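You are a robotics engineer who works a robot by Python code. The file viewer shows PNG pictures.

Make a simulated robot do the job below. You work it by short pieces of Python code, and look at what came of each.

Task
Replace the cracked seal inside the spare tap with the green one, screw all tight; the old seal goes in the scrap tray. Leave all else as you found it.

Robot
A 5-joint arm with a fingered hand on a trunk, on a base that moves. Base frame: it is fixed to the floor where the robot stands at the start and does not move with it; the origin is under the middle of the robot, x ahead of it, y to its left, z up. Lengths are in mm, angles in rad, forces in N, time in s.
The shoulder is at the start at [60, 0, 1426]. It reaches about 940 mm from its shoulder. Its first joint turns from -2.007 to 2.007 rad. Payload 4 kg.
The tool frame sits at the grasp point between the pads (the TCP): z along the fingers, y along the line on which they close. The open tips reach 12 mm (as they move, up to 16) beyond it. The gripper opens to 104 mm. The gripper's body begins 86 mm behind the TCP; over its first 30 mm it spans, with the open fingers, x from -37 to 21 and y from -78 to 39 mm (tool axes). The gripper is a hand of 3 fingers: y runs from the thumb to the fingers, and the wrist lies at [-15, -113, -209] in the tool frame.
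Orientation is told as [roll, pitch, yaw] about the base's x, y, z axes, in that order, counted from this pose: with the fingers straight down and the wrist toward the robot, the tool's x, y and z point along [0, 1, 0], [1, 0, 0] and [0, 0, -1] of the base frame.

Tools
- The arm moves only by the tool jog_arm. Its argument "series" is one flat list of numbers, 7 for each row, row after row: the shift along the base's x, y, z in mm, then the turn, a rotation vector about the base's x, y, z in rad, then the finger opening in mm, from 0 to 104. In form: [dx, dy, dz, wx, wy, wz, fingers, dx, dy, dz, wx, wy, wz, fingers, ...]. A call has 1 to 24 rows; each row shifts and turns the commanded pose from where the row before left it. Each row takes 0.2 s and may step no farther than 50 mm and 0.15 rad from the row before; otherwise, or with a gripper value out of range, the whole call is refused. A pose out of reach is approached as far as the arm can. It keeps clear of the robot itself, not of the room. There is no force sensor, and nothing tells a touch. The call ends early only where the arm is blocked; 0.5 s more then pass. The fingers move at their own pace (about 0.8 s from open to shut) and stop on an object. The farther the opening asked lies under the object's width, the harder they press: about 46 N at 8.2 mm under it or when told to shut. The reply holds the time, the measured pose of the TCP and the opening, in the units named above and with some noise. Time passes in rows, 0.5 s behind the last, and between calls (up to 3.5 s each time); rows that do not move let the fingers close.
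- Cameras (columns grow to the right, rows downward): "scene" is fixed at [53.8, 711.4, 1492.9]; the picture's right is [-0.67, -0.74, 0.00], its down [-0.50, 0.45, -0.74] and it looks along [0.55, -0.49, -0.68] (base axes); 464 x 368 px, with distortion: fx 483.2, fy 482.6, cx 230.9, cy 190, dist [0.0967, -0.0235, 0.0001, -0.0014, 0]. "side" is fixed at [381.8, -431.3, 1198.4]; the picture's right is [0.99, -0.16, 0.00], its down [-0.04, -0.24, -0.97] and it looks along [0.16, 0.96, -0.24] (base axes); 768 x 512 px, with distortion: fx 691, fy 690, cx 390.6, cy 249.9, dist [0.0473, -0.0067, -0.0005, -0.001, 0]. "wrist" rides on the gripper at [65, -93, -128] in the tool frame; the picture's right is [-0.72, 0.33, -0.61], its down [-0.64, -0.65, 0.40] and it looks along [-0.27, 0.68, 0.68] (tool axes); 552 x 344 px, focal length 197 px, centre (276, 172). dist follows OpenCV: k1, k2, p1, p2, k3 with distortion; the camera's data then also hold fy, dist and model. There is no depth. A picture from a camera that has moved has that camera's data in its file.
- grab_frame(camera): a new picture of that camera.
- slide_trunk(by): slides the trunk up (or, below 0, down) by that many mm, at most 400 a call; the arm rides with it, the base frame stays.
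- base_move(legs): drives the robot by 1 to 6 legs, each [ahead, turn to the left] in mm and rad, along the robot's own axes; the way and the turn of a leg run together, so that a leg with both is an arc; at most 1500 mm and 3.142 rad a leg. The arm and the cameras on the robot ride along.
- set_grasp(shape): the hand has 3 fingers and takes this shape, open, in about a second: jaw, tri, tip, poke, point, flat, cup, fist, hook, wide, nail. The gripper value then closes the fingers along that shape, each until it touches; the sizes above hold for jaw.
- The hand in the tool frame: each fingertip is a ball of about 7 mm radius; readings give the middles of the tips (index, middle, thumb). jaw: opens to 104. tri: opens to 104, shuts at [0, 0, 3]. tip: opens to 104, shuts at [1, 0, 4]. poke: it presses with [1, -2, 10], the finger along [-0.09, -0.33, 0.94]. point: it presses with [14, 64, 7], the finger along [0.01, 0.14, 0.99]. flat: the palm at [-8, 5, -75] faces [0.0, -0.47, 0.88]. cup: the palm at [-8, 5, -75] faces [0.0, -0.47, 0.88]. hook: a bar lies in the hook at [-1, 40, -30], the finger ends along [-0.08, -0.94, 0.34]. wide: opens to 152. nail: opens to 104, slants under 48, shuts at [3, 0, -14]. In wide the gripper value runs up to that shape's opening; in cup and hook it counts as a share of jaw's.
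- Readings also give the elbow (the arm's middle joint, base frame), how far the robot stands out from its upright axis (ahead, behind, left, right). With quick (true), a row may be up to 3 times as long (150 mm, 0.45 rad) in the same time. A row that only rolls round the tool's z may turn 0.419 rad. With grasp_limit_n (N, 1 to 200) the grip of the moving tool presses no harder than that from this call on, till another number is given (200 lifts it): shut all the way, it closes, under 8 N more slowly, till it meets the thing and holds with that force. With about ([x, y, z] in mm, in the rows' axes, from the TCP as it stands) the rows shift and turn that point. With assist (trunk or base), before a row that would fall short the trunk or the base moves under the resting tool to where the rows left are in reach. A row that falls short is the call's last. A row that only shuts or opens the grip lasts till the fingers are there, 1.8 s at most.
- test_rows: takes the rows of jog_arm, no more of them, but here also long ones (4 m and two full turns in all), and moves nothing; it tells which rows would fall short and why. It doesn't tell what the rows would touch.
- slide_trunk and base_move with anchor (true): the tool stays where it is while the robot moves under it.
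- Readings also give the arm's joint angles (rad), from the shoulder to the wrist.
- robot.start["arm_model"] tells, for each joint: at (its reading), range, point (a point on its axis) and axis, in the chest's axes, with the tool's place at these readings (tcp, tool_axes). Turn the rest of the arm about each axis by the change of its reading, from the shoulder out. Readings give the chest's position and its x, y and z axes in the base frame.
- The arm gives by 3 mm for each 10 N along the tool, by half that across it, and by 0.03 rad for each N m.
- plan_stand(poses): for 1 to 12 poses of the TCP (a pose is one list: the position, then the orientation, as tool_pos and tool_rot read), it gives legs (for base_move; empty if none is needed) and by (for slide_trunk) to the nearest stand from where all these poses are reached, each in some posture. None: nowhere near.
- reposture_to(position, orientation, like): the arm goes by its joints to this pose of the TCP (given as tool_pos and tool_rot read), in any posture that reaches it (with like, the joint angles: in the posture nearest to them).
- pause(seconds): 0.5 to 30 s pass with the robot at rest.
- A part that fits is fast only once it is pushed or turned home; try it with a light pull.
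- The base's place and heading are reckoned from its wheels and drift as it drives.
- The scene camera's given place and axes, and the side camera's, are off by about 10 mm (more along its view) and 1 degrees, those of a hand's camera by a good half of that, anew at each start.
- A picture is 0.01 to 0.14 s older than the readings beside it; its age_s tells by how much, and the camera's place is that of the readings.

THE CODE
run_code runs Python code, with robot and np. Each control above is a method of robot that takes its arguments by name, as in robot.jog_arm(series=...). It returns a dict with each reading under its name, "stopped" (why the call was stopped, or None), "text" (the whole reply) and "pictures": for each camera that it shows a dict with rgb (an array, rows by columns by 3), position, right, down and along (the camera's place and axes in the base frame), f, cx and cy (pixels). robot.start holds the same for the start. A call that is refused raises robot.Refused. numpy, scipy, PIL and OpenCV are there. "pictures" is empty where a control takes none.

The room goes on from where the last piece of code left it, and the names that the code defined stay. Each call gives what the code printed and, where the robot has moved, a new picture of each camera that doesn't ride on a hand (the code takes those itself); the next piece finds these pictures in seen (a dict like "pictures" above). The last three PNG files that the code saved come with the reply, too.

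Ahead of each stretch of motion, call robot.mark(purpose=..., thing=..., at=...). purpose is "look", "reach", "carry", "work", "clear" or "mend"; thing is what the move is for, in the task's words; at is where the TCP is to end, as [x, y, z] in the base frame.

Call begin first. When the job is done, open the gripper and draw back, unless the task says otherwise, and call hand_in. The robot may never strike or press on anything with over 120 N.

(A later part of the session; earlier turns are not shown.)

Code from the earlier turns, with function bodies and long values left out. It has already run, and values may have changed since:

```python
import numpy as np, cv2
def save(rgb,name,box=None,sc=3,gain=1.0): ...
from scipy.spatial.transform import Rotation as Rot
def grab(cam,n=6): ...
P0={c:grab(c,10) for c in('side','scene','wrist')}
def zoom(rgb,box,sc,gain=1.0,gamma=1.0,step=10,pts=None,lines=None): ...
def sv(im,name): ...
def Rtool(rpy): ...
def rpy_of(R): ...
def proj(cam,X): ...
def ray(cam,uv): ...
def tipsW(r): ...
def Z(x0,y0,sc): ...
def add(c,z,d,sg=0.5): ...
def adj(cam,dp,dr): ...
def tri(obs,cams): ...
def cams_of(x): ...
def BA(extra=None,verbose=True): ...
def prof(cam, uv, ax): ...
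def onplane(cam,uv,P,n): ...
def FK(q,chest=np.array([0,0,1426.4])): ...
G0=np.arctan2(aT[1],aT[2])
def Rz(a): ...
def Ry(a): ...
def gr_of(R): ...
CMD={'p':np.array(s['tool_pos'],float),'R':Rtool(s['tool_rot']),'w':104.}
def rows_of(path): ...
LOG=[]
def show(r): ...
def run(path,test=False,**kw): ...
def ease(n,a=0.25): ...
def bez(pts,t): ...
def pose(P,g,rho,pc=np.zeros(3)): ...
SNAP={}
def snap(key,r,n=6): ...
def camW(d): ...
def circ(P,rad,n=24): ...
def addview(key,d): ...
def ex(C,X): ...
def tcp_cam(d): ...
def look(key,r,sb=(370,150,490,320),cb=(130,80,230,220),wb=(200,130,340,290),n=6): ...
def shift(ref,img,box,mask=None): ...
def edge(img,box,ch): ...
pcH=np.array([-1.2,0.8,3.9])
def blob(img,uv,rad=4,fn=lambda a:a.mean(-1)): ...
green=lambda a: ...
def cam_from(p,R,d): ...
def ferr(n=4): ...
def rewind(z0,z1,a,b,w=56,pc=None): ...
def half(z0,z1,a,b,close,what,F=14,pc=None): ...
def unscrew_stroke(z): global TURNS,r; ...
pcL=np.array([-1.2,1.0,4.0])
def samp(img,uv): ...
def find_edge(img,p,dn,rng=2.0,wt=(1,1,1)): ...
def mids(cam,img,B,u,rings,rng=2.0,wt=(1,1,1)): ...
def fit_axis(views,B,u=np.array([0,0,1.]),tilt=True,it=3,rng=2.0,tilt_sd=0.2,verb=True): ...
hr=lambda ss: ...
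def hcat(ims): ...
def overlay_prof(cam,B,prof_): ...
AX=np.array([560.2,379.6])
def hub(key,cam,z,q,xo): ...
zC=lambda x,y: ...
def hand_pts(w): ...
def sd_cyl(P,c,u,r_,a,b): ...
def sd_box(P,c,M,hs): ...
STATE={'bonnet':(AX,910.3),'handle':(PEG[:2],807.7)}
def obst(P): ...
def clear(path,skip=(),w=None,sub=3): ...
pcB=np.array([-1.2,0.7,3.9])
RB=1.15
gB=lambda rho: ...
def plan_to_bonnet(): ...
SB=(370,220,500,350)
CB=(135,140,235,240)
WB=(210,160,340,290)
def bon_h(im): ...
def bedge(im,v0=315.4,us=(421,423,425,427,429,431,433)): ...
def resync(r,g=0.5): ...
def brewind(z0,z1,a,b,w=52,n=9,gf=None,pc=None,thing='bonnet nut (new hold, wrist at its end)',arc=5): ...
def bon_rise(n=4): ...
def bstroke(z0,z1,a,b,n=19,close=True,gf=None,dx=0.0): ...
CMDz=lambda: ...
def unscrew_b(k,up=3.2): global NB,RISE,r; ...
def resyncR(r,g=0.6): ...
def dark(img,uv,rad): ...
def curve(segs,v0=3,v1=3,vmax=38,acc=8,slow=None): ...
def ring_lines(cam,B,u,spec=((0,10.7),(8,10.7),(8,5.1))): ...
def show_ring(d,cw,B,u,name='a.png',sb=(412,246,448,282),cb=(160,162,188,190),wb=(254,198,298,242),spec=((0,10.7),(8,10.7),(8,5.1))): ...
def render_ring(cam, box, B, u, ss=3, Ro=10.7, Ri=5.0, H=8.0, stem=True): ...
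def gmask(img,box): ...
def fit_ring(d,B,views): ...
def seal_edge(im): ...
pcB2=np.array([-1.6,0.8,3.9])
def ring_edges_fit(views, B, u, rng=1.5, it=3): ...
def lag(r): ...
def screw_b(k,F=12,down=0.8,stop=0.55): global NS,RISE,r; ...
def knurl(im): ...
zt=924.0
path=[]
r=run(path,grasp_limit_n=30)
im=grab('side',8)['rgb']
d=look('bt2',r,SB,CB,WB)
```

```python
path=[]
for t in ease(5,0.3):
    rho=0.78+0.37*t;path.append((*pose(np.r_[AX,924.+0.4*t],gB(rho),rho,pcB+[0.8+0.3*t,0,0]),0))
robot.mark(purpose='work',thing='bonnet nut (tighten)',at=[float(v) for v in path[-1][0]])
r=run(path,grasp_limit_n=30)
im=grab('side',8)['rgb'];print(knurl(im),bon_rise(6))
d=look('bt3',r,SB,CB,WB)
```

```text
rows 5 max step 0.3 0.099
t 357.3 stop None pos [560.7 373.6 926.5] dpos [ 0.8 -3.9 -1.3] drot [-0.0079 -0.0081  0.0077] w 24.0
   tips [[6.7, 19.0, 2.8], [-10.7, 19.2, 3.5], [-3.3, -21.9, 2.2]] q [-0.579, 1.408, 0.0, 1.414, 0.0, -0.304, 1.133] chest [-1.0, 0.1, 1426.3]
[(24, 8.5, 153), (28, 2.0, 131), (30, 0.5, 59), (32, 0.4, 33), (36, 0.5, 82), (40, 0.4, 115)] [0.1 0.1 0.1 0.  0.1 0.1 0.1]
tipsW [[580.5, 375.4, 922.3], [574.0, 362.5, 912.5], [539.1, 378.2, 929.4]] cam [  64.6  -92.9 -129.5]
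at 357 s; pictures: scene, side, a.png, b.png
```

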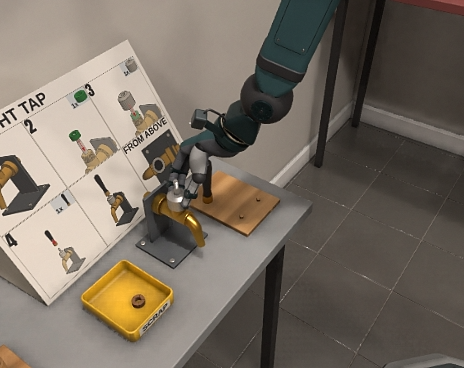

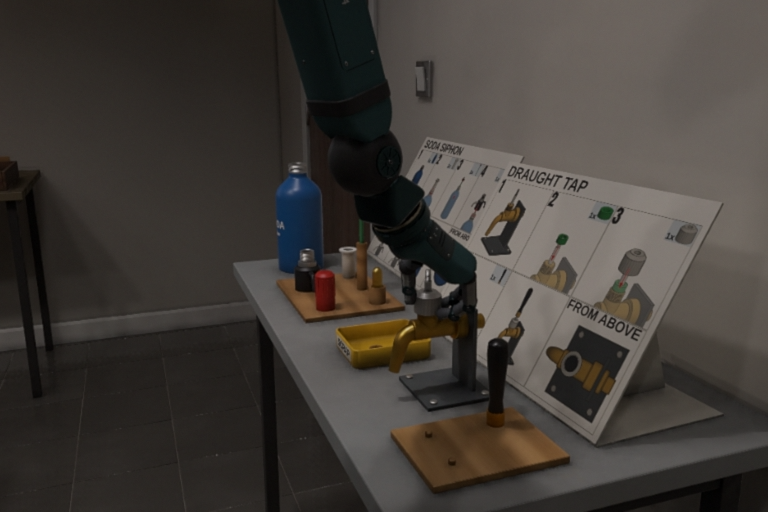

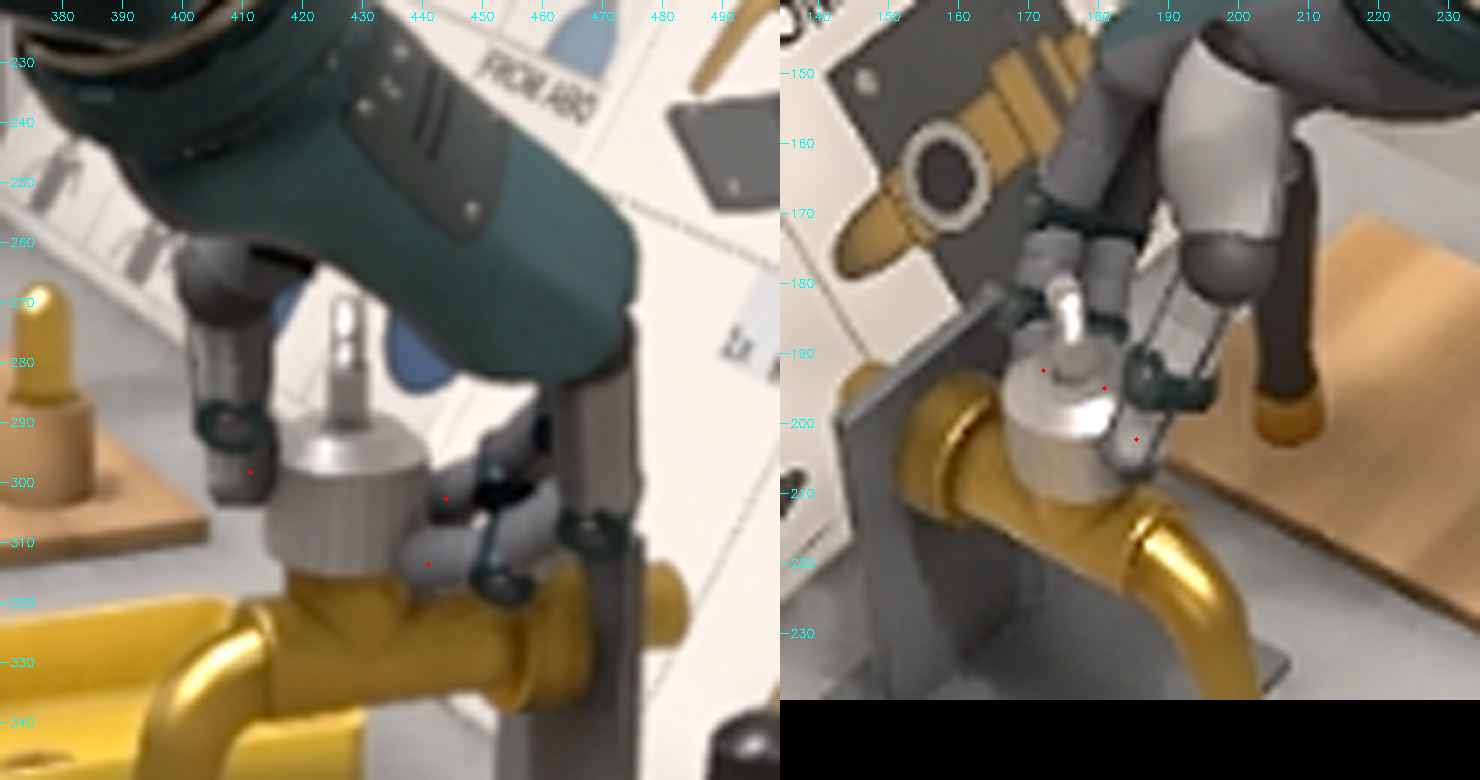

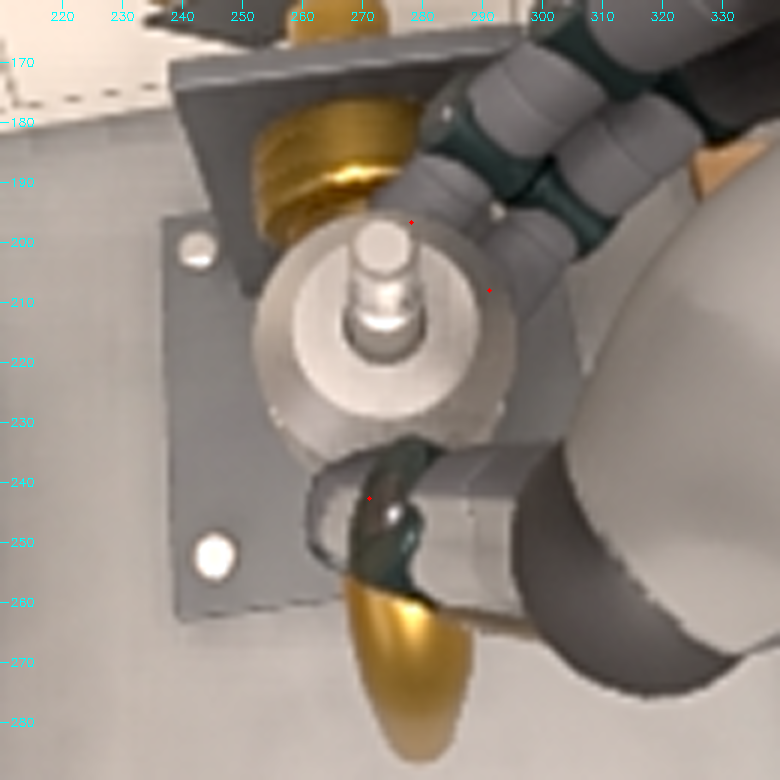

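```python
for i,(rr,c) in enumerate(LOG):
    if rr['width']<32 and abs(c['p'][0]-560)<8 and abs(c['p'][1]-380)<8:
        Rm=Rtool(rr['tool_rot'])
        print(i,rr['clock'],'z',round(c['p'][2],1),'q7',rr['joint angles'][-1],'dpos',np.round(np.array(rr['tool_pos'])-c['p'],1),'drot',np.round(Rot.from_matrix(Rm@c['R'].T).as_rotvec(),4),'w',rr['width'],'tipx',[t[0] for t in rr['fingertips']])
print(list(SNAP))
print(knurl(P0['side']['rgb']))
```

```text
1 8.7 z 1039.6 q7 2.883 dpos [ 1.4 -0.3  1. ] drot [-0.0048  0.0047 -0.0061] w 26.4 tipx [6.1, -12.3, 0.1]
2 13.9 z 1040.6 q7 -0.199 dpos [-2.4  2.7  0. ] drot [ 0.0112 -0.0155 -0.0002] w 21.5 tipx [6.8, -11.5, 0.9]
3 19.0 z 1042.6 q7 -2.899 dpos [ 1.8 -2.3  0.1] drot [-0.0109  0.0156 -0.0053] w 24.6 tipx [5.9, -9.9, 2.3]
4 19.7 z 1045.6 q7 -2.901 dpos [ 2.9 -2.6 -1.8] drot [-0.0132  0.0167 -0.0055] w 23.9 tipx [5.9, -10.3, 1.0]
6 31.2 z 1041.6 q7 -0.003 dpos [ 0.  -0.4 -0.5] drot [ 0.0022 -0.003   0.0003] w 26.2 tipx [5.9, -11.4, -0.2]
7 36.0 z 1044.1 q7 -2.902 dpos [ 0.8  0.5 -2.3] drot [-0.0095  0.0107  0.0008] w 26.7 tipx [6.3, -10.4, -0.2]
9 47.4 z 1044.6 q7 0.0 dpos [ 1.3  0.5 -3.6] drot [ 0.0015 -0.0035  0.0009] w 24.6 tipx [6.1, -12.1, 1.0]
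10 52.3 z 1045.6 q7 -2.902 dpos [ 0.2 -1.3 -4.1] drot [-0.0084  0.0101  0.0004] w 26.2 tipx [4.9, -10.6, -0.3]
12 64.4 z 1046.1 q7 -0.002 dpos [ 0.  -1.1 -4.1] drot [ 0.001  -0.0027  0.0019] w 25.6 tipx [5.8, -10.9, 0.6]
13 69.6 z 1046.9 q7 -2.904 dpos [-0.3 -0.  -4.6] drot [-0.0078  0.007   0.0008] w 24.6 tipx [5.9, -10.9, -0.2]
15 81.7 z 1045.6 q7 -0.002 dpos [ 2.8  0.5 -2.3] drot [ 0.0058 -0.0066  0.0017] w 25.9 tipx [6.0, -10.5, -1.0]
17 86.9 z 1045.0 q7 0.002 dpos [-0.2 -1.2 -0.4] drot [-0.0004  0.0022 -0.0037] w 14.6 tipx [6.0, -11.5, 0.6]
18 88.1 z 1067.0 q7 0.002 dpos [ 1.4 -0.6 -0.7] drot [-0.0015  0.0038 -0.0037] w 13.1 tipx [6.0, -11.5, 0.6]
23 103.4 z 928.2 q7 -1.145 dpos [-5.1  1.6 -0.6] drot [ 0.0069 -0.0024  0.0025] w 23.6 tipx [5.2, -10.4, 4.2]
25 112.2 z 929.7 q7 -1.143 dpos [-2.5  1.6  0.5] drot [ 0.0069 -0.0014 -0.0018] w 29.3 tipx [4.5, -10.7, 1.6]
27 120.4 z 929.9 q7 -1.148 dpos [-1.9  0.2  0.2] drot [ 0.0059 -0.0043  0.0005] w 30.8 tipx [6.6, -10.8, 2.3]
29 127.8 z 930.3 q7 -1.147 dpos [-2.4  1.1  0.3] drot [ 0.0039 -0.0043  0.0005] w 29.9 tipx [5.8, -11.4, 1.2]
31 135.1 z 930.9 q7 -1.147 dpos [-1.6 -0.4  0.6] drot [ 0.0029 -0.0033 -0.0008] w 30.0 tipx [5.5, -11.1, 1.5]
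33 142.1 z 931.1 q7 -1.15 dpos [-3.   1.7  0.1] drot [ 0.0059 -0.0062  0.0021] w 30.4 tipx [4.7, -11.2, 1.7]
35 149.5 z 932.4 q7 -1.15 dpos [-2.   3.1 -1.2] drot [ 0.0039 -0.0052  0.0036] w 30.1 tipx [6.0, -10.1, 1.5]
37 156.8 z 932.7 q7 -1.148 dpos [-2.5  1.4  0.4] drot [ 0.0039 -0.0033  0.002 ] w 31.7 tipx [6.3, -10.0, 1.5]
39 164.4 z 933.0 q7 -1.152 dpos [-2.5  1.1  1.5] drot [ 0.0039 -0.0062  0.0039] w 29.0 tipx [4.5, -11.1, 2.4]
41 171.8 z 933.3 q7 -1.148 dpos [-2.2  1.4 -0. ] drot [ 0.0059 -0.0052  0.0036] w 29.5 tipx [4.4, -10.8, 2.1]
43 179.1 z 934.1 q7 -1.147 dpos [-2.5  0.8  0.8] drot [ 0.0089 -0.0053 -0.0004] w 30.1 tipx [5.6, -10.5, 2.1]
45 186.5 z 934.5 q7 -1.152 dpos [-2.3  2.4  0. ] drot [ 0.0089 -0.011   0.0034] w 29.5 tipx [5.8, -11.6, 2.8]
47 194.0 z 934.9 q7 -1.154 dpos [-1.7  2.9  0.9] drot [ 0.0029 -0.0081  0.0055] w 30.4 tipx [6.1, -11.5, 1.6]
49 199.9 z 939.4 q7 -0.002 dpos [-0.6 -1.1  0.3] drot [-0.0002 -0.0014  0.0003] w 27.1 tipx [6.7, -10.9, 0.1]
50 201.8 z 993.4 q7 -0.002 dpos [ 0.1 -0.   0.7] drot [-0.0008 -0.0006  0.0003] w 27.1 tipx [6.7, -10.9, 0.1]
53 212.8 z 944.1 q7 0.002 dpos [1.  0.7 1. ] drot [-0.0001  0.0036 -0.0025] w 13.5 tipx [6.4, -10.2, 0.8]
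58 226.3 z 983.8 q7 -0.002 dpos [ 0.8 -0.4  1.8] drot [-0.0016 -0.0012 -0.0005] w 18.9 tipx [5.2, -11.4, 0.9]
59 228.2 z 966.5 q7 0.002 dpos [ 0.8 -0.9 -0.7] drot [-0.0011  0.0066 -0.003 ] w 17.0 tipx [5.5, -11.4, 0.9]
60 230.3 z 941.5 q7 0.003 dpos [-0.3  1.1 18.1] drot [ 0.0032 -0.0027 -0.0052] w 15.3 tipx [6.0, -11.9, 1.9]
61 231.0 z 953.5 q7 0.003 dpos [1.2 1.  7.8] drot [ 0.001   0.002  -0.0041] w 14.7 tipx [6.0, -11.9, 2.3]
63 233.6 z 953.5 q7 -0.002 dpos [ 0.7  1.3 -0.5] drot [-0.0014  0.0002  0.0014] w 31.2 tipx [5.6, -10.6, 0.1]
64 236.4 z 949.8 q7 -0.002 dpos [-1.4  1.1  1.6] drot [ 0.0013 -0.0052  0.0025] w 13.7 tipx [6.7, -12.7, 0.0]
65 237.5 z 942.8 q7 -0.002 dpos [0.7 0.9 1. ] drot [ 0.0013 -0.0052  0.0011] w 13.7 tipx [6.7, -12.7, 0.0]
66 238.6 z 934.3 q7 -0.002 dpos [1.  1.6 2.4] drot [ 0.0025 -0.0068  0.0011] w 14.4 tipx [6.7, -10.6, 0.0]
67 239.6 z 928.8 q7 -0.003 dpos [0.6 1.1 3.1] drot [ 0.0016 -0.0038  0.0031] w 14.4 tipx [5.9, -10.6, 0.0]
68 240.2 z 933.0 q7 -0.003 dpos [0.4 0.8 1. ] drot [ 0.0004 -0.0022  0.0021] w 14.3 tipx [5.4, -10.6, 0.0]
69 240.9 z 934.8 q7 -0.003 dpos [ 0.7  0.7 -0.4] drot [-0.0024 -0.0018  0.0031] w 13.8 tipx [5.4, -10.6, 0.0]
70 242.6 z 944.8 q7 -0.003 dpos [-0.5  0.1 -0.9] drot [-0.0024 -0.0018  0.0045] w 27.9 tipx [7.1, -10.7, -0.4]
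71 244.9 z 934.5 q7 -0.003 dpos [0.4 0.5 8.8] drot [ 0.0004 -0.0022  0.0025] w 10.0 tipx [5.9, -10.6, 1.3]
73 253.4 z 989.4 q7 -0.003 dpos [1.6 0.4 0.3] drot [-0.0007 -0.0042  0.001 ] w 27.8 tipx [5.4, -11.2, 0.0]
74 255.5 z 956.2 q7 0.0 dpos [0.1 1.6 0.4] drot [ 0.0026 -0.0018  0.0004] w 27.7 tipx [5.4, -10.6, 0.0]
75 257.0 z 946.7 q7 -0.002 dpos [ 1.  -0.8  1.5] drot [ 0.0001 -0.0036  0.0004] w 28.1 tipx [5.4, -10.6, 0.4]
76 258.1 z 941.2 q7 -0.002 dpos [ 1.  -0.8  0.8] drot [ 0.0001 -0.0036  0.0004] w 28.1 tipx [5.4, -10.6, 0.4]
77 259.1 z 933.5 q7 -0.002 dpos [2.1 0.7 3.2] drot [ 0.0001 -0.0036  0.0004] w 27.6 tipx [5.9, -11.5, -0.4]
78 261.7 z 933.2 q7 1.136 dpos [ 3.6 -2.5 -0.5] drot [-0.0055 -0.0067  0.0018] w 28.4 tipx [6.4, -10.7, -2.7]
80 268.9 z 931.4 q7 1.14 dpos [ 2.5 -1.7  0.8] drot [-0.0056 -0.0035  0.0025] w 29.3 tipx [6.7, -10.8, -2.6]
82 276.2 z 931.1 q7 1.136 dpos [ 1.6 -3.6  2.2] drot [-0.0074 -0.003   0.0061] w 30.4 tipx [5.8, -11.6, -0.6]
84 283.5 z 930.9 q7 1.138 dpos [ 0.5 -3.4  0.4] drot [-0.0067 -0.0042  0.0038] w 30.6 tipx [5.8, -10.7, 0.1]
86 290.7 z 930.6 q7 1.141 dpos [ 0.2 -2.1  0.1] drot [-0.0059 -0.0013  0.0018] w 29.4 tipx [6.6, -11.3, -0.1]
88 297.7 z 930.2 q7 1.14 dpos [ 2.1 -2.4 -0. ] drot [-0.004  -0.005   0.0009] w 29.6 tipx [6.4, -10.5, -1.2]
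90 304.9 z 929.9 q7 1.141 dpos [ 3.1 -2.1 -0.1] drot [-0.0034 -0.0031  0.0009] w 29.5 tipx [6.3, -11.5, -0.6]
92 312.2 z 929.6 q7 1.143 dpos [ 0.7 -3.1  0.4] drot [-0.0044 -0.0028 -0.0008] w 30.5 tipx [6.1, -10.8, -1.5]
94 319.8 z 929.4 q7 1.138 dpos [ 0.4 -3.5  1.1] drot [-0.0077 -0.0008  0.0044] w 31.2 tipx [5.7, -10.8, -1.5]
96 327.0 z 929.0 q7 1.138 dpos [ 0.8 -2.2  2.2] drot [-0.0053 -0.0025  0.0015] w 29.3 tipx [6.1, -11.4, -2.0]
98 333.9 z 928.4 q7 1.14 dpos [ 1.2 -2.1 -0.5] drot [-0.0072  0.0011  0.0024] w 28.9 tipx [6.5, -10.5, -1.9]
100 341.1 z 928.1 q7 1.136 dpos [ 2.7 -3.1 -0. ] drot [-0.0083 -0.0027  0.0044] w 29.8 tipx [5.0, -11.3, 0.1]
102 348.3 z 927.8 q7 1.138 dpos [ 1.4 -2.6  0.1] drot [-0.0075  0.0002  0.0044] w 28.4 tipx [6.9, -10.8, -2.1]
104 354.6 z 928.0 q7 0.443 dpos [-0.2 -0.9  0.7] drot [ 0.0008 -0.0065  0.0039] w 26.3 tipx [8.0, -11.8, -1.9]
105 356.0 z 927.8 q7 0.773 dpos [ 0.6 -1.7 -1.2] drot [-0.0054 -0.0049  0.0042] w 25.0 tipx [8.2, -11.8, -1.9]
106 357.3 z 927.8 q7 1.133 dpos [ 0.8 -3.9 -1.3] drot [-0.0079 -0.0081  0.0077] w 24.0 tipx [6.7, -10.7, -3.3]
['pre1', 'grip1', 'turn1', 'turn2', 'pull1', 'turn3', 'turn4', 'turn5', 'turn6', 'turn8', 'turn10', 'lev0', 'lift0', 'lift1', 'peg0', 'peg1', 'peg2', 'bon0', 'bon1', 'bon2', 'bon3', 'bon4', 'bon5', 'bon6', 'bon7', 'bon8', 'bon9', 'old0', 'old1', 'old2', 'new0', 'new1', 'new2', 'new3', 'new4', 'new5', 'new6', 'new7', 'new8', 'new9', 'new10', 'new11', 'new12', 'new13', 'new14', 'b2_0', 'b2_1', 'b2_2', 'b2_3', 'b2_4', 'b2_5', 'b2_6', 'b2_7', 'b2_8', 'bt2', 'bt3']
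[(24, 13.2, -161), (28, 3.8, -134), (30, 0.3, 56), (32, 1.4, 92), (36, 1.2, -102), (40, 2.0, 42)]
at 357 s; pictures: none, as the robot has not moved
```

```python
r=brewind(CMDz(),924.6,1.15,-0.8,n=8)
im=grab('side',8)['rgb'];print('before',knurl(im),bon_rise(8))
path=bstroke(924.6,924.5,-0.8,-0.28,n=6,dx=0.3)
robot.mark(purpose='work',thing='bonnet nut (tighten)',at=[float(v) for v in path[-1][0]])
r=run(path,grasp_limit_n=32)
im=grab('side',8)['rgb'];print(knurl(im),bon_rise(8))
d=look('bt4',r,SB,CB,WB)
```

```text
rows 9 max step 2.6 0.313
t 359.4 stop None pos [558.1 380.5 927.3] dpos [ 0.3  0.1 -0.6] drot [ 0.0029 -0.0042  0.0006] w 44.4
   tips [[6.1, 27.0, 4.4], [-11.2, 30.3, 3.4], [0.5, -25.6, 2.1]] q [-0.675, 1.403, 0.0, 1.253, 0.0, -0.038, -0.803] chest [-0.2, -0.3, 1426.5]
before [(24, 5.3, -15), (28, 2.2, 98), (30, 4.6, 89), (32, 4.2, 90), (36, 2.8, 177), (40, 1.9, 159)] [ 0.1  0.1  0.  -0.1  0.   0.1  0.1]
rows 7 max step 0.3 0.103
t 362.0 stop None pos [558.2 382.1 928.2] dpos [-1.1  1.5 -0.1] drot [ 0.0069 -0.0108  0.0053] w 23.4
   tips [[7.5, 17.9, 4.2], [-11.6, 19.7, 3.0], [-4.6, -22.9, 3.1]] q [-0.648, 1.428, 0.0, 1.157, 0.0, 0.112, -0.283] chest [-0.2, -0.7, 1426.5]
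[(24, 5.3, 30), (28, 2.2, 95), (30, 0.6, 94), (32, 1.5, 6), (36, 2.5, 65), (40, 1.1, 170)] [-0.2 -0.2 -0.3 -0.2 -0.1  0.   0.1]
tipsW [[563.4, 399.1, 919.4], [579.4, 389.0, 922.5], [547.4, 361.3, 930.6]] cam [  64.9  -92.2 -126.4]
at 362 s; pictures: scene, side, a.png, b.png
```

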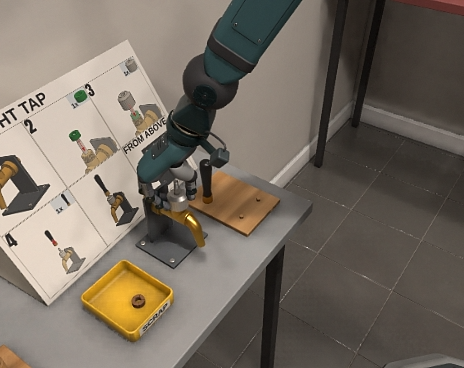

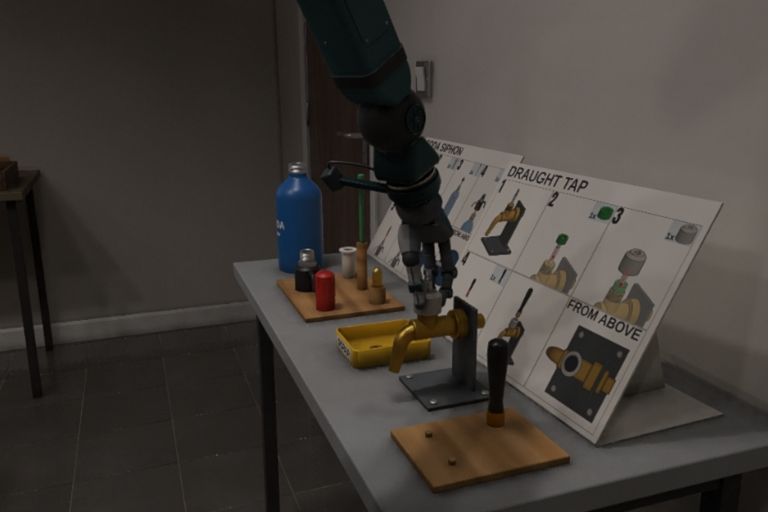

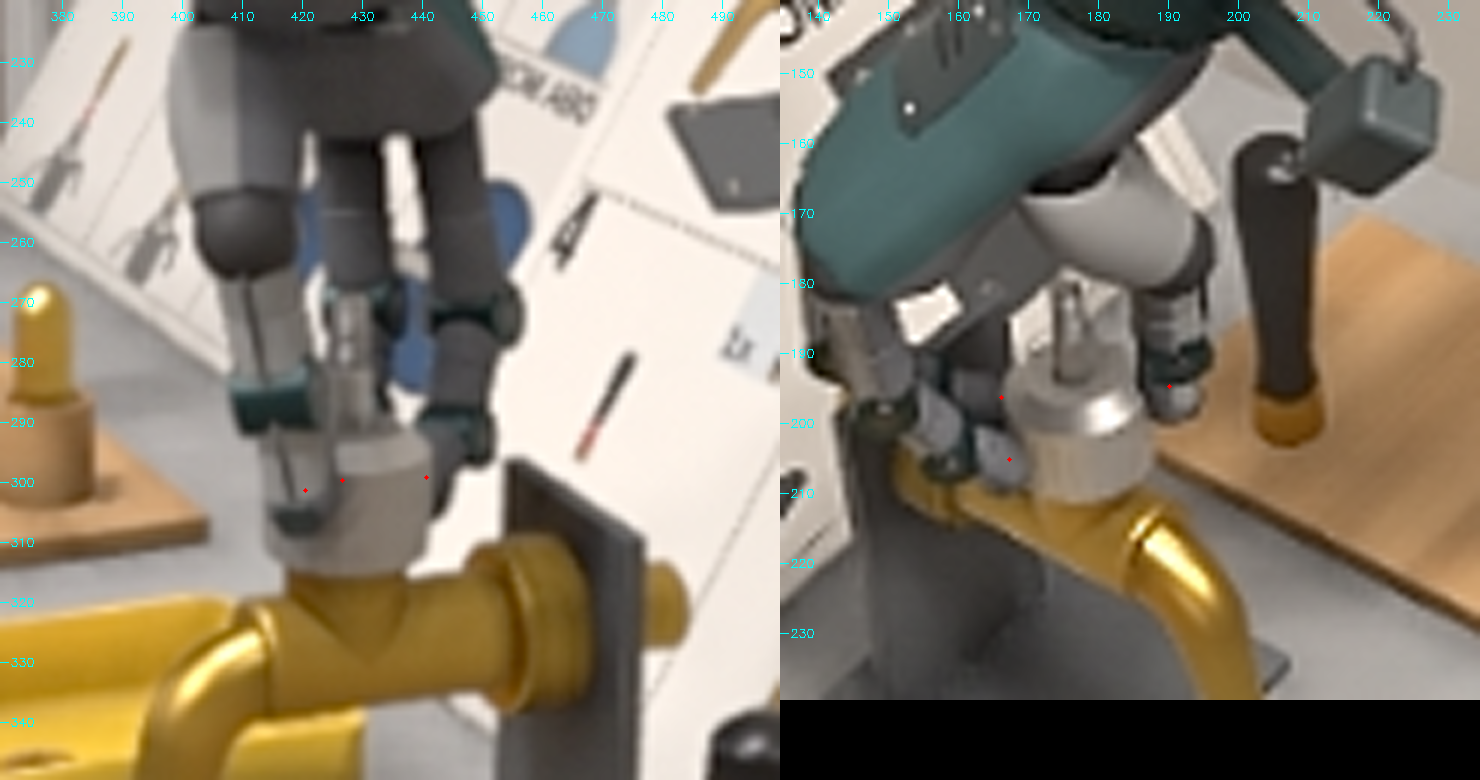

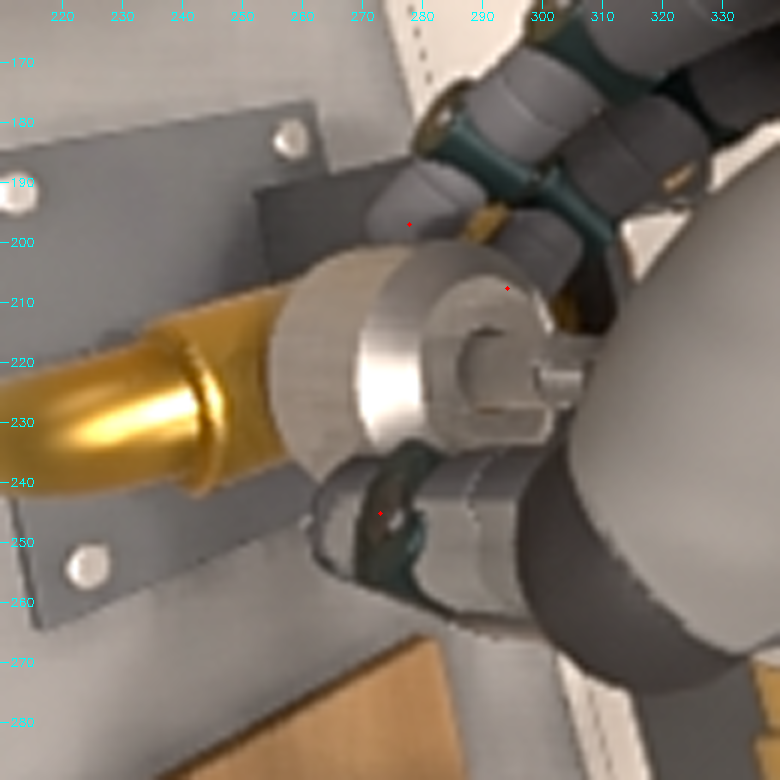

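```python
path=[]
for t in ease(9,0.25):
    rho=-0.28+0.83*t;path.append((*pose(np.r_[AX,924.5],gB(rho),rho,pcB+[0.3+0.3*t,0,0]),0))
robot.mark(purpose='work',thing='bonnet nut (tighten)',at=[float(v) for v in path[-1][0]])
r=run(path,grasp_limit_n=32)
im=grab('side',8)['rgb'];print(knurl(im),bon_rise(8))
d=look('bt5',r,SB,CB,WB)
```

```text
rows 9 max step 0.3 0.119
t 364.2 stop None pos [574.9 379.3 934.6] dpos [14.4  0.   6.1] drot [-0.0001 -0.0041 -0.0042] w 1.3
   tips [[4.5, 7.4, 3.2], [-13.2, 5.5, 2.6], [13.9, 9.7, -6.5]] q [-0.592, 1.405, 0.0, 1.213, 0.0, 0.052, 0.545] chest [3.1, 1.6, 1426.4]
[(24, 13.9, 43), (28, 4.4, 68), (30, 0.5, 120), (32, 1.0, -68), (36, 1.2, 41), (40, 1.5, -123)] [0.1 0.2 0.  0.1 0.  0.1 0.2]
tipsW [[580.8, 385.4, 930.9], [580.7, 367.9, 927.8], [584.6, 392.8, 941.8]] cam [  65.2  -91.2 -128.9]
at 364 s; pictures: scene, side, a.png, b.png
```

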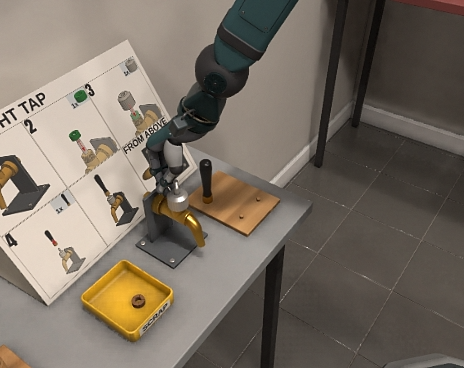

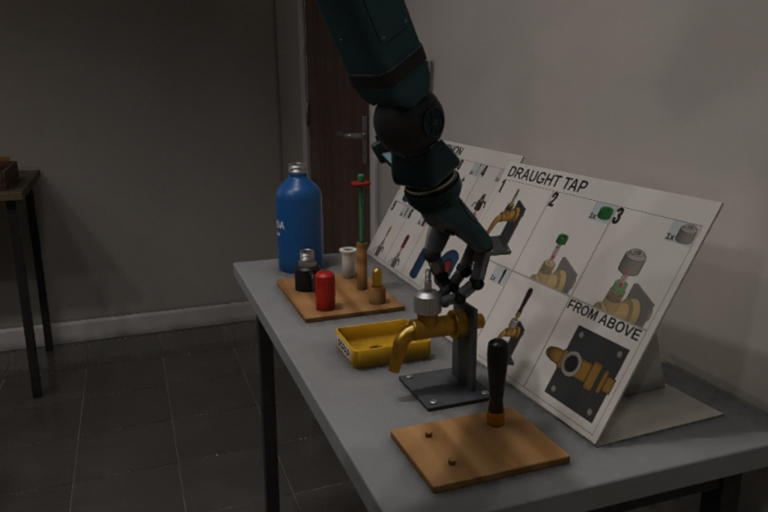

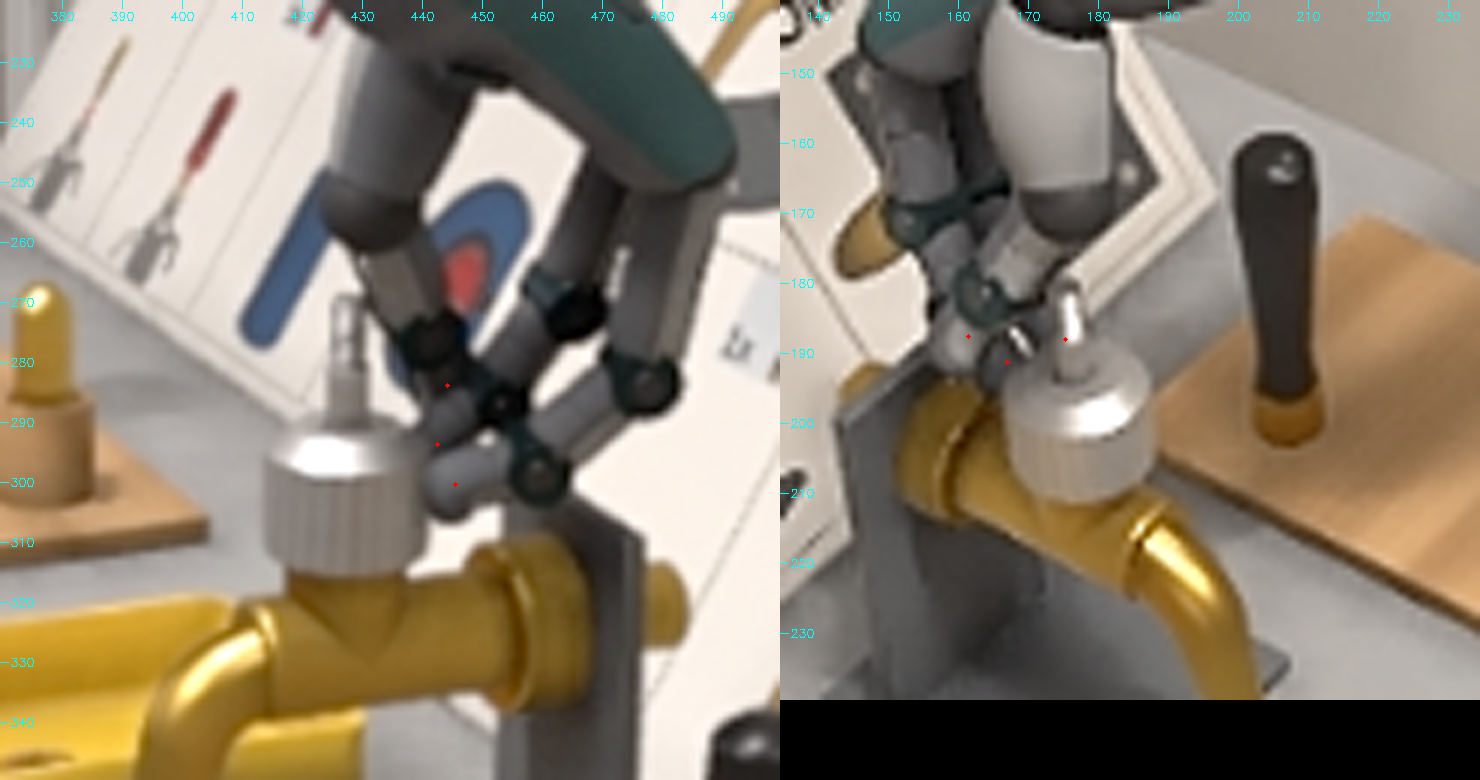

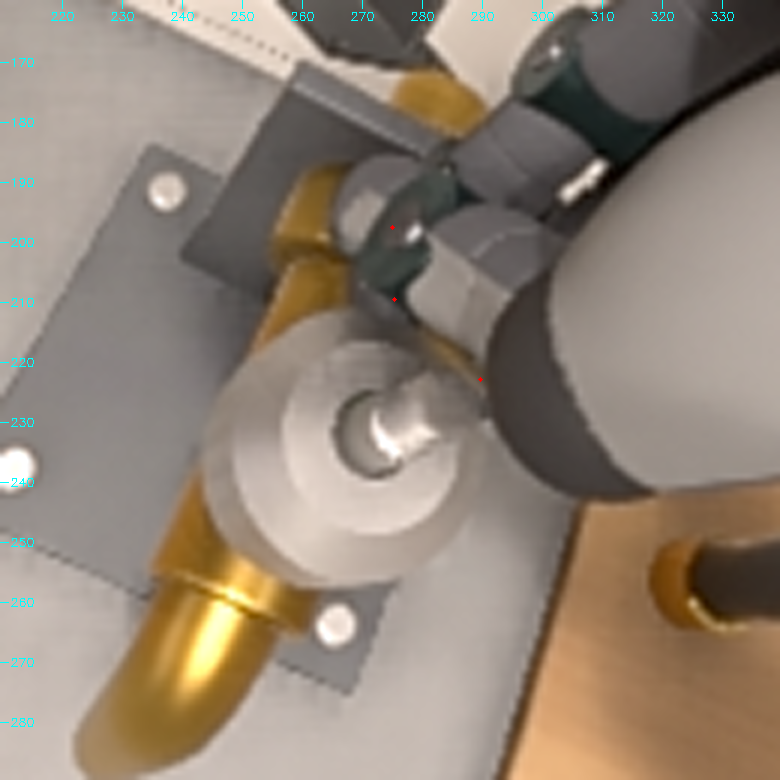

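```python
STATE['bonnet']=(AX,910.3)
pm=np.array(r['tool_pos']);R_=CMD['R']
p1,R1=pose(np.r_[AX+[12,2],975],0.5,0.3,pcB)
def slerp(Ra,Rb,t): return Rot.from_rotvec(t*Rot.from_matrix(Rb@Ra.T).as_rotvec()).as_matrix()@Ra
path=[(*pose(np.r_[AX+[12,1],930],gB(.55),.55,pcB),0),
      (*pose(np.r_[AX+[17,2],938],gB(.55),.55,pcB),0),
      (*pose(np.r_[AX+[17,2],952],0.49,.5,pcB),0),
      (*pose(np.r_[AX+[14,2],967],0.50,.42,pcB),0),
      (*pose(np.r_[AX+[9,1],977],0.52,.32,pcB),20),
      (*pose(np.r_[AX+[4,0],980],0.54,.22,pcB),52)]
clear(path)
robot.mark(purpose='mend',thing='bonnet nut (thumb slid off; free the hand)',at=[float(v) for v in path[-1][0]])
r=run(path)
im=grab('side',12)['rgb'];print(knurl(im),bon_rise(12))
d=look('bt6',r,SB,CB,WB,n=12)
```

```text
{'stem': (-11.6, 'thb', 0), 'pipe': (14.8, 'mid', 0), 'neck': (-10.8, 'thb', 0), 'flange': (16.0, 'mid', 0), 'upright': (16.1, 'mid', 0), 'sign': (119.0, 'mid', 1), 'board': (107.4, 'mid', 0), 'handle': (80.7, 'mid', 0), 'bonnet': (-17.1, 'thb', 0)}
rows 6 max step 15.3 0.109
t 365.9 stop None pos [563.7 378.1 983.3] dpos [ 0.  -2.1 -0.8] drot [-0.0035 -0.0024  0.0015] w 43.0
   tips [[6.3, 31.7, 4.0], [-11.1, 31.6, 4.1], [0.0, -32.6, 2.7]] q [-0.609, 1.258, 0.0, 1.386, 0.0, -0.044, 0.215] chest [0.3, 0.4, 1426.0]
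[(24, 12.5, 37), (28, 4.2, 67), (30, 0.7, 85), (32, 1.1, -45), (36, 1.0, 56), (40, 1.2, -147)] [-0.1  0.  -0.1 -0.1 -0.1  0.   0. ]
tipsW [[589.1, 397.3, 976.4], [596.1, 381.5, 974.4], [533.9, 364.6, 984.4]] cam [  65.5  -90.7 -127.1]
at 366 s; pictures: scene, side, a.png, b.png
```

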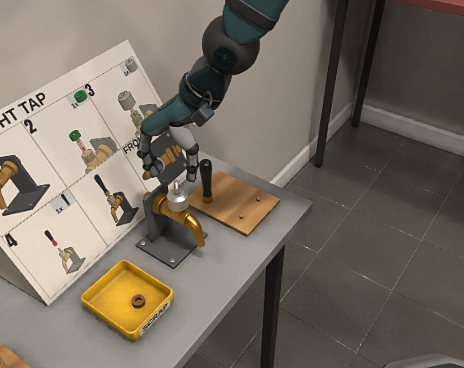

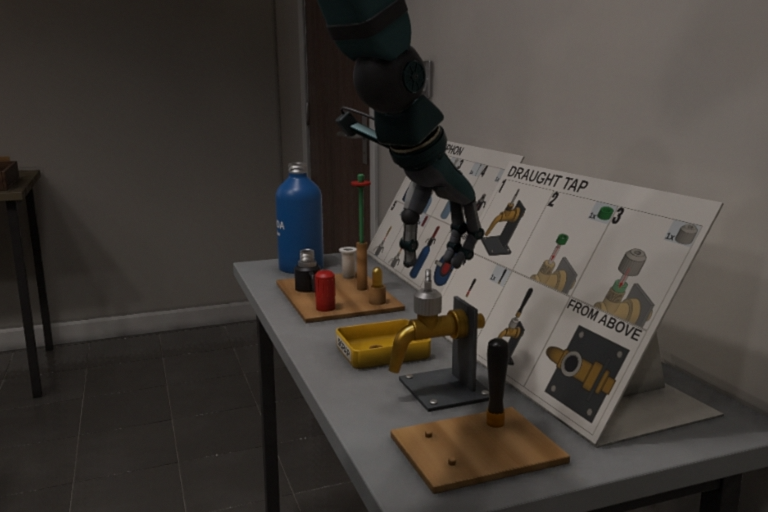

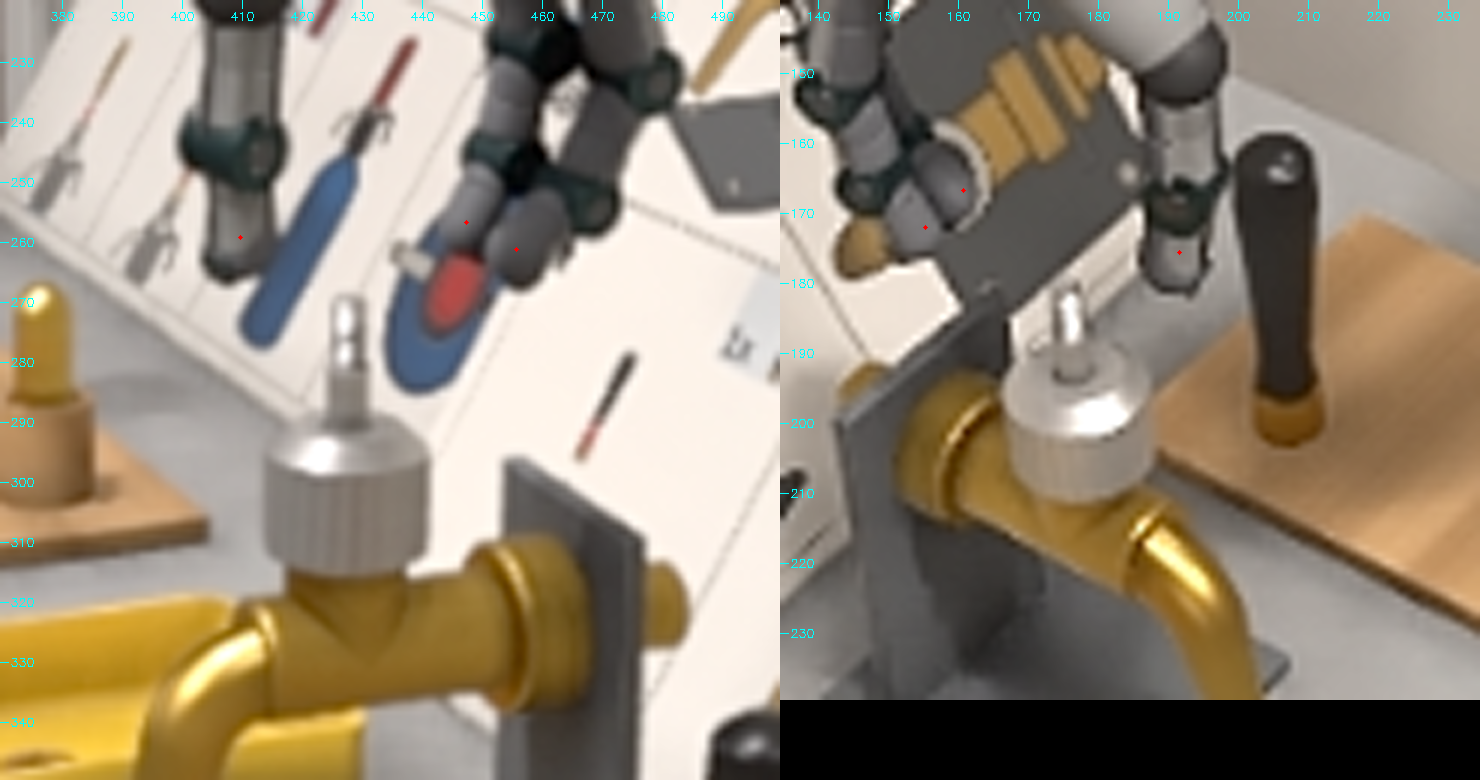

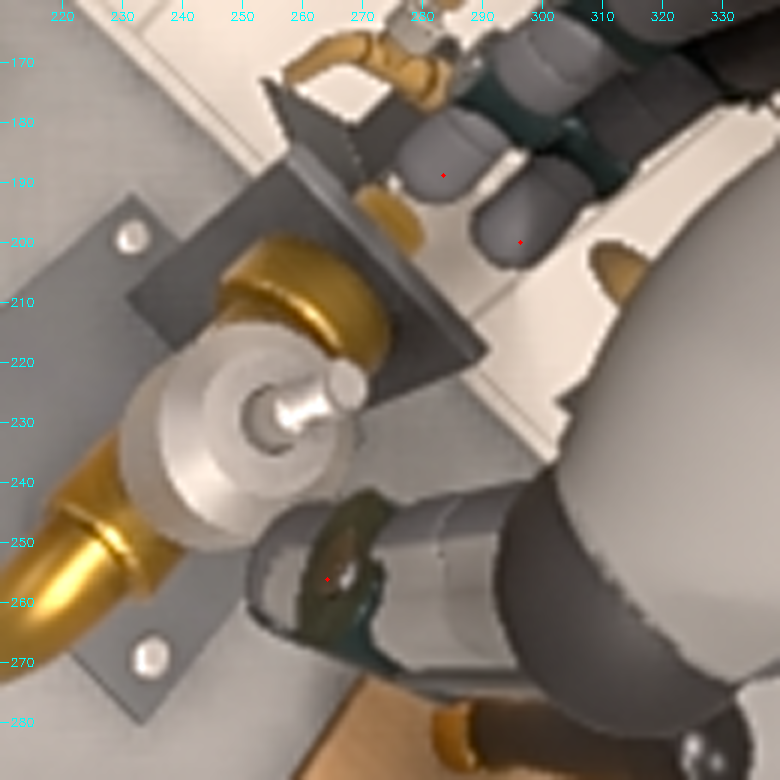

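```python
now=grab('side',24)['rgb'];nowS=grab('scene',24)['rgb']
for k in ['pre1','lift1','peg0','peg1','peg2']:
    a=SNAP[k]['side']['rgb'];b=SNAP[k]['scene']['rgb']
    print(k,knurl(a)[0],'bottom',shift(a,now,(419,312,436,320)),'top',shift(a,now,(412,286,421,299)),shift(a,now,(434,286,444,299)),'pipe',shift(a,now,(420,332,445,344)),'| scene',shift(b,nowS,(170,206,184,215)))
sv(np.hstack([zoom(SNAP['peg2']['side']['rgb'],(400,260,460,330),10,1.8,0.7),zoom(now,(400,260,460,330),10,1.8,0.7)]),'a.png')
for k in ['b2_6','b2_7','b2_8','bt2','bt3','bt4','bt5','bt6']:
    print(k,SNAP[k]['r']['clock'],knurl(SNAP[k]['side']['rgb'])[0])
```

```text
pre1 (24, 13.7, -160) bottom (array([0.56, 0.02, 1.04]), 2.0) top (array([0.79, 0.17, 1.04]), 5.6) (array([-0.06,  0.07,  1.01]), 5.5) pipe (array([ 0.7 , -0.17,  1.04]), 2.8) | scene (array([-0.04,  0.11,  1.04]), 3.4)
lift1 (24, 13.4, -160) bottom (array([-0.05, -0.01,  1.05]), 1.7) top (array([0.8 , 0.19, 1.05]), 5.4) (array([-0.09, -0.01,  1.02]), 5.5) pipe (array([ 0.68, -0.18,  1.03]), 2.8) | scene (array([-0.02,  0.11,  1.04]), 3.4)
peg0 (24, 12.3, -162) bottom (array([0.46, 0.04, 1.01]), 1.6) top (array([0.79, 0.2 , 1.05]), 5.4) (array([-0.05, -0.16,  1.04]), 7.5) pipe (array([ 0.66, -0.14,  1.04]), 2.9) | scene (array([-0.02,  0.11,  1.03]), 3.4)
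peg1 (24, 14.3, -162) bottom (array([0.44, 0.  , 1.03]), 1.9) top (array([0.81, 0.2 , 1.05]), 5.4) (array([-0.05, -0.16,  1.04]), 7.5) pipe (array([ 0.66, -0.14,  1.04]), 2.9) | scene (array([-0.02,  0.11,  1.04]), 3.4)
peg2 (24, 13.8, -162) bottom (array([ 0.46, -0.  ,  1.03]), 1.9) top (array([0.79, 0.2 , 1.05]), 5.5) (array([-0.04, -0.16,  1.04]), 7.6) pipe (array([ 0.68, -0.14,  1.04]), 3.1) | scene (array([-0.01,  0.11,  1.04]), 3.5)
b2_6 341.1 (24, 9.8, -148)
b2_7 348.3 (24, 10.1, 107)
b2_8 354.6 (24, 8.1, -174)
bt2 356.0 (24, 11.1, 79)
bt3 357.3 (24, 8.1, 156)
bt4 362.0 (24, 5.1, 24)
bt5 364.2 (24, 14.0, 45)
bt6 365.9 (24, 13.0, 38)
at 366 s; pictures: a.png
```

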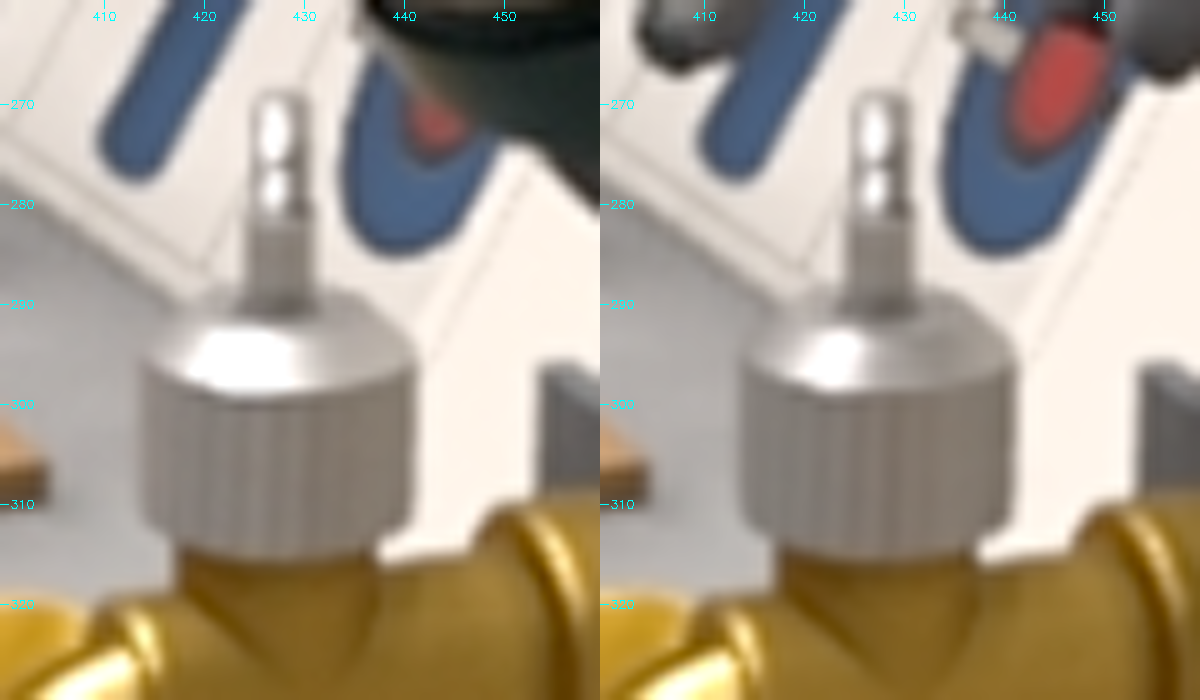

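```python
for g in (0.52,0.56,0.6,0.645):
  for z in (922,924):
    print('g',g,'z',z)
    path=[(*pose(np.r_[AX,z],g,rho,pcB),32) for rho in (0.0,0.2,0.4,0.6)]
    clear(path,w=32,skip=('bonnet','neck','stem','sign','board','handle'))
    print('   tips z',[np.round((p+np.array([[6.5,20,3.5],[-11,20,3.5],[0,-23,2.5]])@R.T)[:,2],1).tolist() for p,R,w in path[::3]])
    clear(path[:1],w=48,skip=('neck','stem','sign','board','handle'))
```

```text
g 0.52 z 922
{'pipe': (7.9, 'mid', 3), 'flange': (6.1, 'mid', 2), 'upright': (9.1, 'mid', 2)}
   tips z [[920.0, 920.0, 926.4], [920.8, 915.9, 928.3]]
{'pipe': (9.0, 'mid', 0), 'flange': (3.0, 'mid', 0), 'upright': (7.3, 'mid', 0), 'bonnet': (6.8, 'idx', 0)}
g 0.52 z 924
{'pipe': (9.8, 'mid', 3), 'flange': (7.8, 'mid', 2), 'upright': (10.3, 'mid', 2)}
   tips z [[922.0, 922.0, 928.4], [922.8, 917.9, 930.3]]
{'pipe': (11.0, 'mid', 0), 'flange': (5.0, 'mid', 0), 'upright': (8.9, 'mid', 0), 'bonnet': (6.8, 'idx', 0)}
g 0.56 z 922
{'pipe': (8.4, 'mid', 3), 'flange': (6.8, 'mid', 2), 'upright': (9.9, 'mid', 2)}
   tips z [[920.7, 920.7, 925.4], [921.6, 916.4, 927.5]]
{'pipe': (10.3, 'mid', 0), 'flange': (4.2, 'mid', 0), 'upright': (8.7, 'mid', 0), 'bonnet': (6.9, 'idx', 0)}
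g 0.56 z 924
{'pipe': (10.3, 'mid', 3), 'flange': (8.4, 'mid', 2), 'upright': (11.1, 'mid', 3)}
   tips z [[922.7, 922.7, 927.4], [923.6, 918.4, 929.5]]
{'pipe': (12.2, 'mid', 0), 'flange': (6.2, 'mid', 0), 'upright': (10.2, 'mid', 0), 'bonnet': (6.9, 'idx', 0)}
g 0.6 z 922
{'pipe': (9.0, 'mid', 3), 'flange': (7.4, 'mid', 2), 'upright': (10.8, 'mid', 3)}
   tips z [[921.5, 921.5, 924.5], [922.4, 916.8, 926.6]]
{'pipe': (11.5, 'mid', 0), 'flange': (5.4, 'mid', 0), 'upright': (10.0, 'mid', 0), 'bonnet': (7.0, 'idx', 0)}
g 0.6 z 924
{'pipe': (10.8, 'mid', 3), 'flange': (9.1, 'mid', 2), 'upright': (12.0, 'mid', 3)}
   tips z [[923.5, 923.5, 926.5], [924.4, 918.8, 928.6]]
{'pipe': (13.5, 'mid', 0), 'flange': (7.4, 'mid', 0), 'upright': (11.6, 'mid', 0), 'bonnet': (7.0, 'idx', 0)}
g 0.645 z 922
{'pipe': (9.6, 'mid', 3), 'flange': (8.1, 'mid', 2), 'upright': (11.7, 'mid', 3)}
   tips z [[922.4, 922.4, 923.4], [923.4, 917.4, 925.7]]
{'pipe': (12.8, 'mid', 0), 'flange': (6.8, 'mid', 0), 'upright': (11.5, 'mid', 0), 'bonnet': (7.0, 'idx', 0)}
g 0.645 z 924
{'pipe': (11.4, 'mid', 3), 'flange': (9.7, 'mid', 2), 'upright': (12.8, 'mid', 3)}
   tips z [[924.4, 924.4, 925.4], [925.4, 919.4, 927.7]]
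{'pipe': (14.8, 'mid', 0), 'flange': (8.8, 'mid', 0), 'upright': (12.9, 'mid', 0), 'bonnet': (7.0, 'idx', 0)}
at 366 s; pictures: none, as the robot has not moved
```

```python
resync(r);resyncR(r)
P_=CMD['p']+CMD['R']@pcB
path=[]
for P,s in curve([[P_,np.r_[AX,965],np.r_[AX,950],np.r_[AX,921.5]]],v0=4,v1=3,vmax=20,acc=5):
    k=min(1,s*1.6);path.append((*pose(P,0.54+(G0-0.54)*k,0.22-0.1*k,pcB),50))
clear(path,skip=('sign','board','handle'))
robot.mark(purpose='reach',thing='bonnet nut (level hold)',at=[float(v) for v in path[-1][0]])
r=run(path);resync(r)
im=grab('side',8)['rgb'];print('before',knurl(im)[0])
gL=lambda rho:G0
path=bstroke(921.5,921.5,0.12,0.40,n=4,gf=gL)
robot.mark(purpose='work',thing='bonnet nut (tighten)',at=[float(v) for v in path[-1][0]])
r=run(path,grasp_limit_n=34)
im=grab('side',8)['rgb'];print(knurl(im)[0],bon_rise(8))
d=look('bt7',r,SB,CB,WB)
```

```text
{'stem': (20.8, 'thb', 2), 'pipe': (11.4, 'mid', 5), 'neck': (12.5, 'idx', 4), 'flange': (5.3, 'mid', 5), 'upright': (9.6, 'mid', 5), 'bonnet': (8.0, 'idx', 3)}
rows 6 max step 14.8 0.061
t 367.5 stop None pos [559.9 379.6 924.9] dpos [ 0.8 -0.4 -0.6] drot [-0.0011 -0.0023  0.0043] w 50.0
   tips [[6.3, 31.7, 4.0], [-11.1, 31.6, 4.1], [0.0, -32.6, 2.7]] q [-0.62, 1.401, 0.0, 1.347, 0.0, -0.257, 0.115] chest [0.7, 0.9, 1426.0]
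before (24, 5.1, 21)
rows 5 max step 0.5 0.074
t 370.0 stop None pos [558.4 384.3 925. ] dpos [-1.2  4.6 -0.6] drot [-0.0008 -0.0033  0.0095] w 24.1
   tips [[5.0, 18.2, 4.3], [-11.1, 21.9, 3.2], [-3.0, -21.3, 1.6]] q [-0.613, 1.405, 0.0, 1.358, 0.0, -0.271, 0.394] chest [0.2, 1.6, 1426.3]
(24, 8.0, 55) [-0.1  0.1  0.   0.   0.   0.2  0.3]
tipsW [[574.0, 395.2, 921.3], [582.1, 381.1, 918.5], [538.7, 375.6, 923.5]] cam [  63.7  -93.2 -128. ]
at 370 s; pictures: scene, side, a.png, b.png
```

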